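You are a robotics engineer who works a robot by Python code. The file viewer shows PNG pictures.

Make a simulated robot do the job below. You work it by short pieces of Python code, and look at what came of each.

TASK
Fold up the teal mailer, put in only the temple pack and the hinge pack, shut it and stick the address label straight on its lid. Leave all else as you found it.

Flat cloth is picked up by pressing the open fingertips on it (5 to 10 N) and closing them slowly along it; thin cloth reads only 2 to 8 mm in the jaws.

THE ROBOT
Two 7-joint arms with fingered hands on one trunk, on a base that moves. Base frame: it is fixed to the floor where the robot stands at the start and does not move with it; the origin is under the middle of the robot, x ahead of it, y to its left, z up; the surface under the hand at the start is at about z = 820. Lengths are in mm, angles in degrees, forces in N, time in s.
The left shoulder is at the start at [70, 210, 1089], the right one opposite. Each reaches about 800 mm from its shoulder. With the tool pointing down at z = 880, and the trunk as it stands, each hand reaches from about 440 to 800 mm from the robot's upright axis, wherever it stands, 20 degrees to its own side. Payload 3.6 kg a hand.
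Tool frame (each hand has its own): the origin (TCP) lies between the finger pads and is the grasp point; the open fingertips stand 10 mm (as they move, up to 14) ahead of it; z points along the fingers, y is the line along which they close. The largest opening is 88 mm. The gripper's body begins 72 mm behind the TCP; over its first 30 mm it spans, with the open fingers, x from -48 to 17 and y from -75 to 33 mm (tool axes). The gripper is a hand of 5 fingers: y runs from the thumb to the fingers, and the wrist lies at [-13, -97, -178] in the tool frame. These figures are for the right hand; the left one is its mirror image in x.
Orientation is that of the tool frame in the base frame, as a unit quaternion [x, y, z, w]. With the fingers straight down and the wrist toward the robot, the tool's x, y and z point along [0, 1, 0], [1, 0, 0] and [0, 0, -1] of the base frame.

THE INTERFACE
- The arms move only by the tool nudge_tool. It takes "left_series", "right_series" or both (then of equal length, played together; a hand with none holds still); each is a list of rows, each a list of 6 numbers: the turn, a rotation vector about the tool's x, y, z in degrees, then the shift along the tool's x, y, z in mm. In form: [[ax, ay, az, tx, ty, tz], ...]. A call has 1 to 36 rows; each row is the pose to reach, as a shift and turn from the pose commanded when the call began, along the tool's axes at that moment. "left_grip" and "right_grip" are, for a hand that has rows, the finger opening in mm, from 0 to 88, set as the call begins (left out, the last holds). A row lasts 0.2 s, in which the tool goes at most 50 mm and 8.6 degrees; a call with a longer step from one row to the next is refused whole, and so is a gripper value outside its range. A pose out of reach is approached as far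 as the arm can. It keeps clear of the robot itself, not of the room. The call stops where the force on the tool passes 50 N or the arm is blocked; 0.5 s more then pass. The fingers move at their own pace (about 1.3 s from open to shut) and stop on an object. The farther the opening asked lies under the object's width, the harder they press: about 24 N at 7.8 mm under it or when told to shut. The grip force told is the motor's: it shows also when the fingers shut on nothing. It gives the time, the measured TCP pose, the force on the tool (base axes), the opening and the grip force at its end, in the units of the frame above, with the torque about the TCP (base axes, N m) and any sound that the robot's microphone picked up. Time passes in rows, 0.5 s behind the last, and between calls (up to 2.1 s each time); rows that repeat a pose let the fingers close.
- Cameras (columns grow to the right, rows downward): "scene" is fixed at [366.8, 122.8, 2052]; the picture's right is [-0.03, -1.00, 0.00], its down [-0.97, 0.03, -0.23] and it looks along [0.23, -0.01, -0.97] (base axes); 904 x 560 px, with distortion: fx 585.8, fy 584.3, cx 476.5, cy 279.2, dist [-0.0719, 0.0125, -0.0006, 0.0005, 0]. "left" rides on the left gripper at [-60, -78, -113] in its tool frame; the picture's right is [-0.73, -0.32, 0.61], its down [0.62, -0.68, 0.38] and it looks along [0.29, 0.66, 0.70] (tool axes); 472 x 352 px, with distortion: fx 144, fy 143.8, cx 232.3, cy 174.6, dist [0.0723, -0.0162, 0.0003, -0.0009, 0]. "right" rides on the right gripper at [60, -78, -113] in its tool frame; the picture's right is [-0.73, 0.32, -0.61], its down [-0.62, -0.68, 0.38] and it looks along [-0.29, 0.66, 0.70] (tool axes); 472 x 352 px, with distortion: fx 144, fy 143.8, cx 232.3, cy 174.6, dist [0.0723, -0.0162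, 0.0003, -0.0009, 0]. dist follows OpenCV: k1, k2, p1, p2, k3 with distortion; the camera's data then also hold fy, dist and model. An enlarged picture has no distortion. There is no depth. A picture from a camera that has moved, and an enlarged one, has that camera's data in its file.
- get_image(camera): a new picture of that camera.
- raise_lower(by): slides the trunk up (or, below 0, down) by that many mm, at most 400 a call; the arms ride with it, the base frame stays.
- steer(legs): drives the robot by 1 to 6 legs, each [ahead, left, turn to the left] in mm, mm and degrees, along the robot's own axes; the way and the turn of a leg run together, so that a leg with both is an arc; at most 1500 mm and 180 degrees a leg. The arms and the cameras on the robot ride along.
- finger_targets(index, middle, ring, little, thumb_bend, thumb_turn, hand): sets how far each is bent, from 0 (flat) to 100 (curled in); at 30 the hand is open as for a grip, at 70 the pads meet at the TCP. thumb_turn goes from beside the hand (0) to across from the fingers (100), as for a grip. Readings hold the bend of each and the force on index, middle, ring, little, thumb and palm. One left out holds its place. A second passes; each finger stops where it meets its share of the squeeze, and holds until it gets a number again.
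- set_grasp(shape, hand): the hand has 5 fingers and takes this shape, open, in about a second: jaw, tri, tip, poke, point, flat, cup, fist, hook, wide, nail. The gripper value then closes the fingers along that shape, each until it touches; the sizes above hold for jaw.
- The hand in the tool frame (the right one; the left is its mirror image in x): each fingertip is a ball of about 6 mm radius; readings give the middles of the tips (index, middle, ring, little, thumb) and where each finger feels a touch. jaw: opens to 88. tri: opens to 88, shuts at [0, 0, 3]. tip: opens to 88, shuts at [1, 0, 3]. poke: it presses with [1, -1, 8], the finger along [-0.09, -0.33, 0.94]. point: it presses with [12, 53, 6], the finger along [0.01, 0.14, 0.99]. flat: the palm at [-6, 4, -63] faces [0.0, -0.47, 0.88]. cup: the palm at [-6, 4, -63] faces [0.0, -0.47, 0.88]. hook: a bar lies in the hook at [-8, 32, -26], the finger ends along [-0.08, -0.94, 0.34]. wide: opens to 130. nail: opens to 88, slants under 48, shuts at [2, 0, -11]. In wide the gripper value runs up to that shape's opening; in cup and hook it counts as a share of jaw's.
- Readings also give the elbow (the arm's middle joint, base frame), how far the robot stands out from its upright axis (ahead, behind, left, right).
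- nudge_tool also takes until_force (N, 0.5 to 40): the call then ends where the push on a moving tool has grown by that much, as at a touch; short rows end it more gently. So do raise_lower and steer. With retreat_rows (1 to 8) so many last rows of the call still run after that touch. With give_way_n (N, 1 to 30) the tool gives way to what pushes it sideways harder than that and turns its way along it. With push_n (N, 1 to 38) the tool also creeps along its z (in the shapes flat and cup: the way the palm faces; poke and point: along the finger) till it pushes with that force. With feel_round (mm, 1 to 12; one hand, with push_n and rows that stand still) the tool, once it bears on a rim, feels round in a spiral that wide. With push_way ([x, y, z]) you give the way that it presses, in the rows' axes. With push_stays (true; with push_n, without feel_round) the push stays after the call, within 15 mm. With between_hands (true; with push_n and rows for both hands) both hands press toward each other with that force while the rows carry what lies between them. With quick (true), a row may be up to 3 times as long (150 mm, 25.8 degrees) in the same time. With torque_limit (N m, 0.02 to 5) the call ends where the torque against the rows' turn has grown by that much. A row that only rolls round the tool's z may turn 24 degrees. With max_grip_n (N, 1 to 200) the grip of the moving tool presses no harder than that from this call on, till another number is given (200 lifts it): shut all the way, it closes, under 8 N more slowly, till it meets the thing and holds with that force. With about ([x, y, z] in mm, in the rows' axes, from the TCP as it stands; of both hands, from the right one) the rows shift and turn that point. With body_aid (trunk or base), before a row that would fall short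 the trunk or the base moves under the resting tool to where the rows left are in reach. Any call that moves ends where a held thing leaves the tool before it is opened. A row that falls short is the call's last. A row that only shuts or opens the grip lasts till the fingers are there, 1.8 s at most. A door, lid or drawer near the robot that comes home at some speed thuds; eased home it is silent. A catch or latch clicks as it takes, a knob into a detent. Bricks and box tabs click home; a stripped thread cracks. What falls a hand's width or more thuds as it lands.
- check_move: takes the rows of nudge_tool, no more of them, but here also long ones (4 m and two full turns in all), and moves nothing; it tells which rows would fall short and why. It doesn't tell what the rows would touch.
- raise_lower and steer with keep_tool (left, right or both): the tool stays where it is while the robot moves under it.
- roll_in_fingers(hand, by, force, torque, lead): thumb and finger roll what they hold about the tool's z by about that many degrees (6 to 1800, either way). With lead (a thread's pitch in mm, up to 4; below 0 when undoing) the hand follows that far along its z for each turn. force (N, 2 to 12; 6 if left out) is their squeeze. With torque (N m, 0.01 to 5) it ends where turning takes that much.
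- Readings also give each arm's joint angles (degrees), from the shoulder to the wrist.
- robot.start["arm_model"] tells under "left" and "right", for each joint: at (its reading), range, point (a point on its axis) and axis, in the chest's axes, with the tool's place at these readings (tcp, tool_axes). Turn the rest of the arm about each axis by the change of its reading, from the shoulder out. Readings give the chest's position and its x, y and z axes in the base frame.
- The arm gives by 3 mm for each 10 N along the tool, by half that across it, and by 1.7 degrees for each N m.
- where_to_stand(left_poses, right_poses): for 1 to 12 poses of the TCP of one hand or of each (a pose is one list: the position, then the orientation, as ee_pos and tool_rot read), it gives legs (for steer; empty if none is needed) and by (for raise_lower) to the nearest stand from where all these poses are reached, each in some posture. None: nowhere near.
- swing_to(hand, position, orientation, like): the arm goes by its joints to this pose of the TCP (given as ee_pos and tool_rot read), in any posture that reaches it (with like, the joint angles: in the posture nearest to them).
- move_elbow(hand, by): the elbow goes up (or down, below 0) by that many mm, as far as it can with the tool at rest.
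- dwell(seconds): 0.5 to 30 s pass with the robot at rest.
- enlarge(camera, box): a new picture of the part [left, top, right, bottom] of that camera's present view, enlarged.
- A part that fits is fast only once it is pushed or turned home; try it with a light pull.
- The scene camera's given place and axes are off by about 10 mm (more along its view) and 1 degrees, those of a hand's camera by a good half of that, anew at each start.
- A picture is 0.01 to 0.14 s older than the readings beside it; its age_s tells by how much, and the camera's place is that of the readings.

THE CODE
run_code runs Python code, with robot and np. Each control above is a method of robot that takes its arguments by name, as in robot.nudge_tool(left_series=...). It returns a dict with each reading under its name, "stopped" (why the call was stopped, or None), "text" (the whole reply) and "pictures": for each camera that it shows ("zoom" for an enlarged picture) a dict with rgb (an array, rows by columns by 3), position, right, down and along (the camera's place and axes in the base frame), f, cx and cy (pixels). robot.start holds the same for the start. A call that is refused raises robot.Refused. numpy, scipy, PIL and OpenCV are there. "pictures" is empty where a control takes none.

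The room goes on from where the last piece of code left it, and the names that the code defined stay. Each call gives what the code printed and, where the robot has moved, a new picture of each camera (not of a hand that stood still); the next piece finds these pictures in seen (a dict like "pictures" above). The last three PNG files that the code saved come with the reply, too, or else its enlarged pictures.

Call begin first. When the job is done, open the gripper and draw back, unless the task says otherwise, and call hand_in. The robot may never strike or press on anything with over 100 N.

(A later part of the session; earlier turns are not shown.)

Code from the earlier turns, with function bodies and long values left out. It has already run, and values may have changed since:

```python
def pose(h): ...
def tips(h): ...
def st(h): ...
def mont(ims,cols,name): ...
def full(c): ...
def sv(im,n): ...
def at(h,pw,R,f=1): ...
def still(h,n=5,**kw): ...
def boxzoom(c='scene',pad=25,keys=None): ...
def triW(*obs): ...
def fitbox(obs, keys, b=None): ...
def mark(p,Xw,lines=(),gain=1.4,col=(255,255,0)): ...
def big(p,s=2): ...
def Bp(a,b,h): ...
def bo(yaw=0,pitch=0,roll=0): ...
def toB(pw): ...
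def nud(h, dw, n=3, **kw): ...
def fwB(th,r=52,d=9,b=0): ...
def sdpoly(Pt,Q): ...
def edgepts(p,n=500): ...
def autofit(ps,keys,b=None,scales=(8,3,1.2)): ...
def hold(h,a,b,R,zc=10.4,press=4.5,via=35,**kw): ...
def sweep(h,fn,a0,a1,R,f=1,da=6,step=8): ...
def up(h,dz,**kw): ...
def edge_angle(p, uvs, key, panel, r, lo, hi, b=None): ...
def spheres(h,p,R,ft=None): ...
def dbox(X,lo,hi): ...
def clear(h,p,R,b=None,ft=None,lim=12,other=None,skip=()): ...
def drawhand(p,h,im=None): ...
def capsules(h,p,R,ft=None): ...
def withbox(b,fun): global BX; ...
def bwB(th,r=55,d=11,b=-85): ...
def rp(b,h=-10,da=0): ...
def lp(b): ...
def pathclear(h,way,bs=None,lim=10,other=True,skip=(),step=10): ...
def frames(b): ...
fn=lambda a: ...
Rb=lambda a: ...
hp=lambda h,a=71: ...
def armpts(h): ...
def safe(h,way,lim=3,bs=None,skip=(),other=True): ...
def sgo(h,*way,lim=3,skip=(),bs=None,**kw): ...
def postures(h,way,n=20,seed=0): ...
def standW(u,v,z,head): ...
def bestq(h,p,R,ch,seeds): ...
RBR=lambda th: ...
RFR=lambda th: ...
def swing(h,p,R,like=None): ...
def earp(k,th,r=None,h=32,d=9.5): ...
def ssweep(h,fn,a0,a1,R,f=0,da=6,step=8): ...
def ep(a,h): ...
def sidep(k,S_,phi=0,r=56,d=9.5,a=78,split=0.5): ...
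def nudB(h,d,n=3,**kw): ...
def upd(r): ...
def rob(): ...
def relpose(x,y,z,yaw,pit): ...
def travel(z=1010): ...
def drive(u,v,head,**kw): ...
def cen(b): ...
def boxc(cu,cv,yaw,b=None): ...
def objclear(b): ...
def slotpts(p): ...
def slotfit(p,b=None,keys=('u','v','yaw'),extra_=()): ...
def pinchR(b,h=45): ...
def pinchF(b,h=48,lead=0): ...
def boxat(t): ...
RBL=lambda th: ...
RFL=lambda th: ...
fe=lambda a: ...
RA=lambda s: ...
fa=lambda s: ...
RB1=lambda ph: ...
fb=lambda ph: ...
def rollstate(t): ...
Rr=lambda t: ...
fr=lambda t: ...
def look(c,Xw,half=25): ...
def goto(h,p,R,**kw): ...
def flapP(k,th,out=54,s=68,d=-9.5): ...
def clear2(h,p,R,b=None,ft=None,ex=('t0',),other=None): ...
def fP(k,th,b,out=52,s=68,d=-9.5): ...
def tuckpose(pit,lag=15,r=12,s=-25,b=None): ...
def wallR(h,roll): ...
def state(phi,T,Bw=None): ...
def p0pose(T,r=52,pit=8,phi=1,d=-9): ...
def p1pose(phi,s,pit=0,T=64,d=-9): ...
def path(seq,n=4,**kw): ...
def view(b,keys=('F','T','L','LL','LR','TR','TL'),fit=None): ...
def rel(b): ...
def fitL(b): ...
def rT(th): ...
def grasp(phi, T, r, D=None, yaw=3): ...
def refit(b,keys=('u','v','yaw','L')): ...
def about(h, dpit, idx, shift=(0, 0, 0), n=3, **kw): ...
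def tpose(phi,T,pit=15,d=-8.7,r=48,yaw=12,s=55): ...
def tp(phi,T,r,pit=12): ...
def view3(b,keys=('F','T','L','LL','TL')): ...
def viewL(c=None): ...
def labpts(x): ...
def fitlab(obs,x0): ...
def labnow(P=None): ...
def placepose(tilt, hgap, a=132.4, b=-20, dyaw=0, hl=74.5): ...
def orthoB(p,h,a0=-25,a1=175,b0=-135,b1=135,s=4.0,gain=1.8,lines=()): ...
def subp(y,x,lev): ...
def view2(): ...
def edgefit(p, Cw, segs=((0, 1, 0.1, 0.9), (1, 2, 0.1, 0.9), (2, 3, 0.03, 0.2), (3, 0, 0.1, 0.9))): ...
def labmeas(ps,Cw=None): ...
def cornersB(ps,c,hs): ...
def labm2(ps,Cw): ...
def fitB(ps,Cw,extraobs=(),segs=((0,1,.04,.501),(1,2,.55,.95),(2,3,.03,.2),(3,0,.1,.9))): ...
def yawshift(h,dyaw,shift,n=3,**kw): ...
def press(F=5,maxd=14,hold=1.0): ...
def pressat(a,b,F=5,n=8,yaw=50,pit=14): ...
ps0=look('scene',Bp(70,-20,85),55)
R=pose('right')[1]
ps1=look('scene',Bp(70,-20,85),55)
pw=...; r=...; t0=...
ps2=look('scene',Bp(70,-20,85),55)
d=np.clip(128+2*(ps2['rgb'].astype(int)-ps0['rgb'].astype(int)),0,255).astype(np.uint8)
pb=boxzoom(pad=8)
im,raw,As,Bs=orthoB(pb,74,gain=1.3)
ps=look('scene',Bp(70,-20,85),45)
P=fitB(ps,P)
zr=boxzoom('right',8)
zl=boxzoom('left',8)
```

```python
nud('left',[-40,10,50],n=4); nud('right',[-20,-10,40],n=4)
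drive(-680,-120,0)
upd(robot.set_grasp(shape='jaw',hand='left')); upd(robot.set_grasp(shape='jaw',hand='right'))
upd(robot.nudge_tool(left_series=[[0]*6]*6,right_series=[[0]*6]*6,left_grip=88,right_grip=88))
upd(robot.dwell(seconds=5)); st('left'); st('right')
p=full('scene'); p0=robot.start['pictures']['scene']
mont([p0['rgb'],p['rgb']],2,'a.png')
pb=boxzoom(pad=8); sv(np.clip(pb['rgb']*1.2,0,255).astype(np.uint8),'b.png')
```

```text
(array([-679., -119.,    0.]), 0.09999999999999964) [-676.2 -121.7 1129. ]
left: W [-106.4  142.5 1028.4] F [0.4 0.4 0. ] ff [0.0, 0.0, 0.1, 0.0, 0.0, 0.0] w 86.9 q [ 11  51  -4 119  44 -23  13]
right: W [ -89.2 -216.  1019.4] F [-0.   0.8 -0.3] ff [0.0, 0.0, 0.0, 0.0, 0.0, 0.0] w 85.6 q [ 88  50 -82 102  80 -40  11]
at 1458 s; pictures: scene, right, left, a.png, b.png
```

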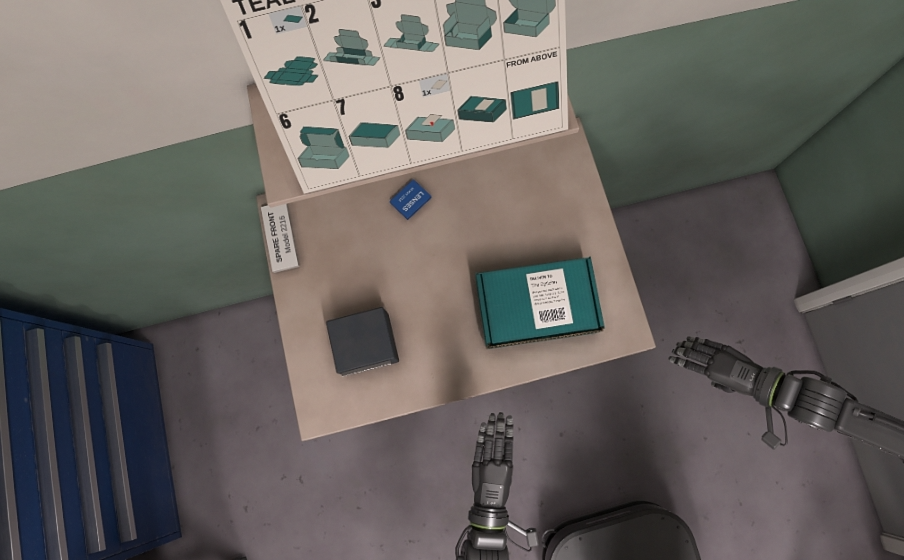

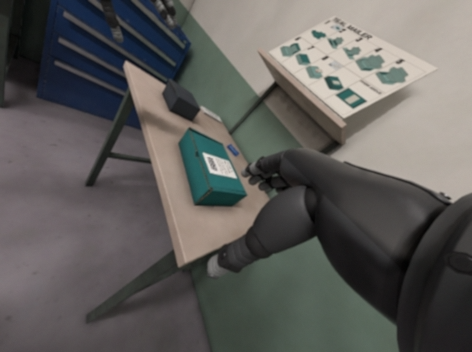

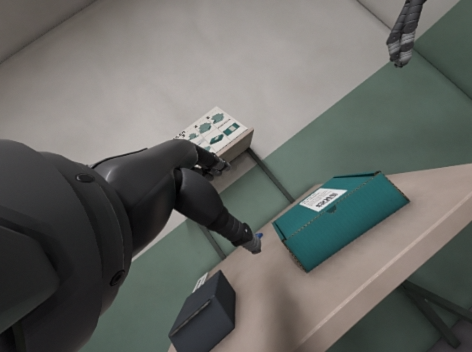

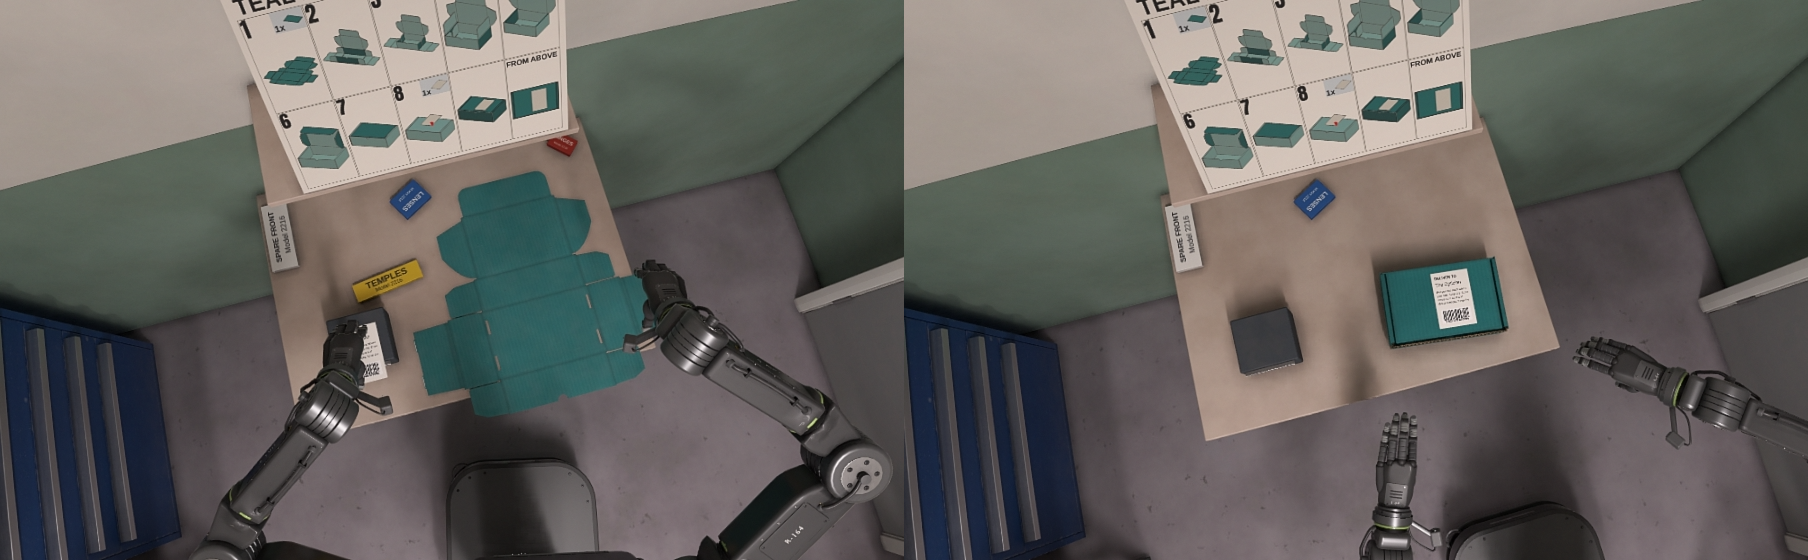

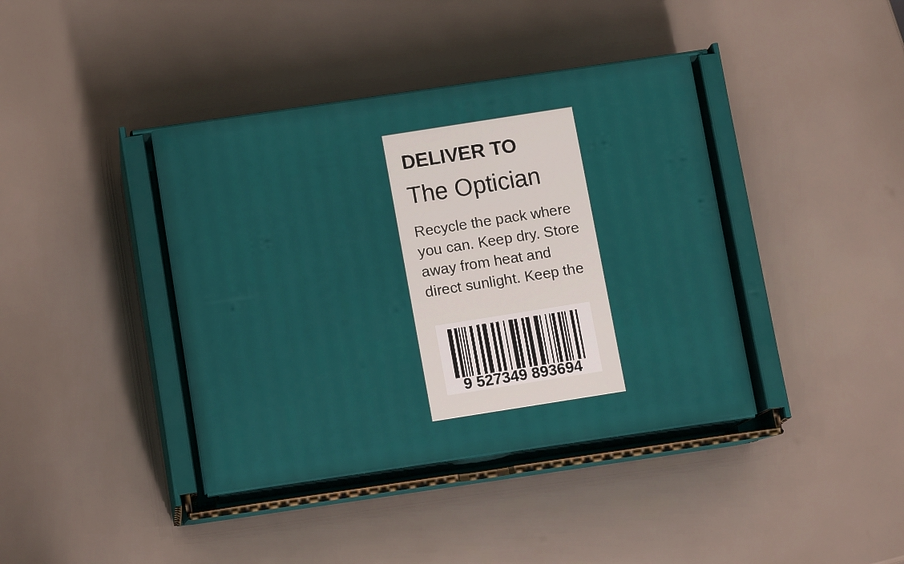

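Request:
hand_in()

```text
Handed in.
```

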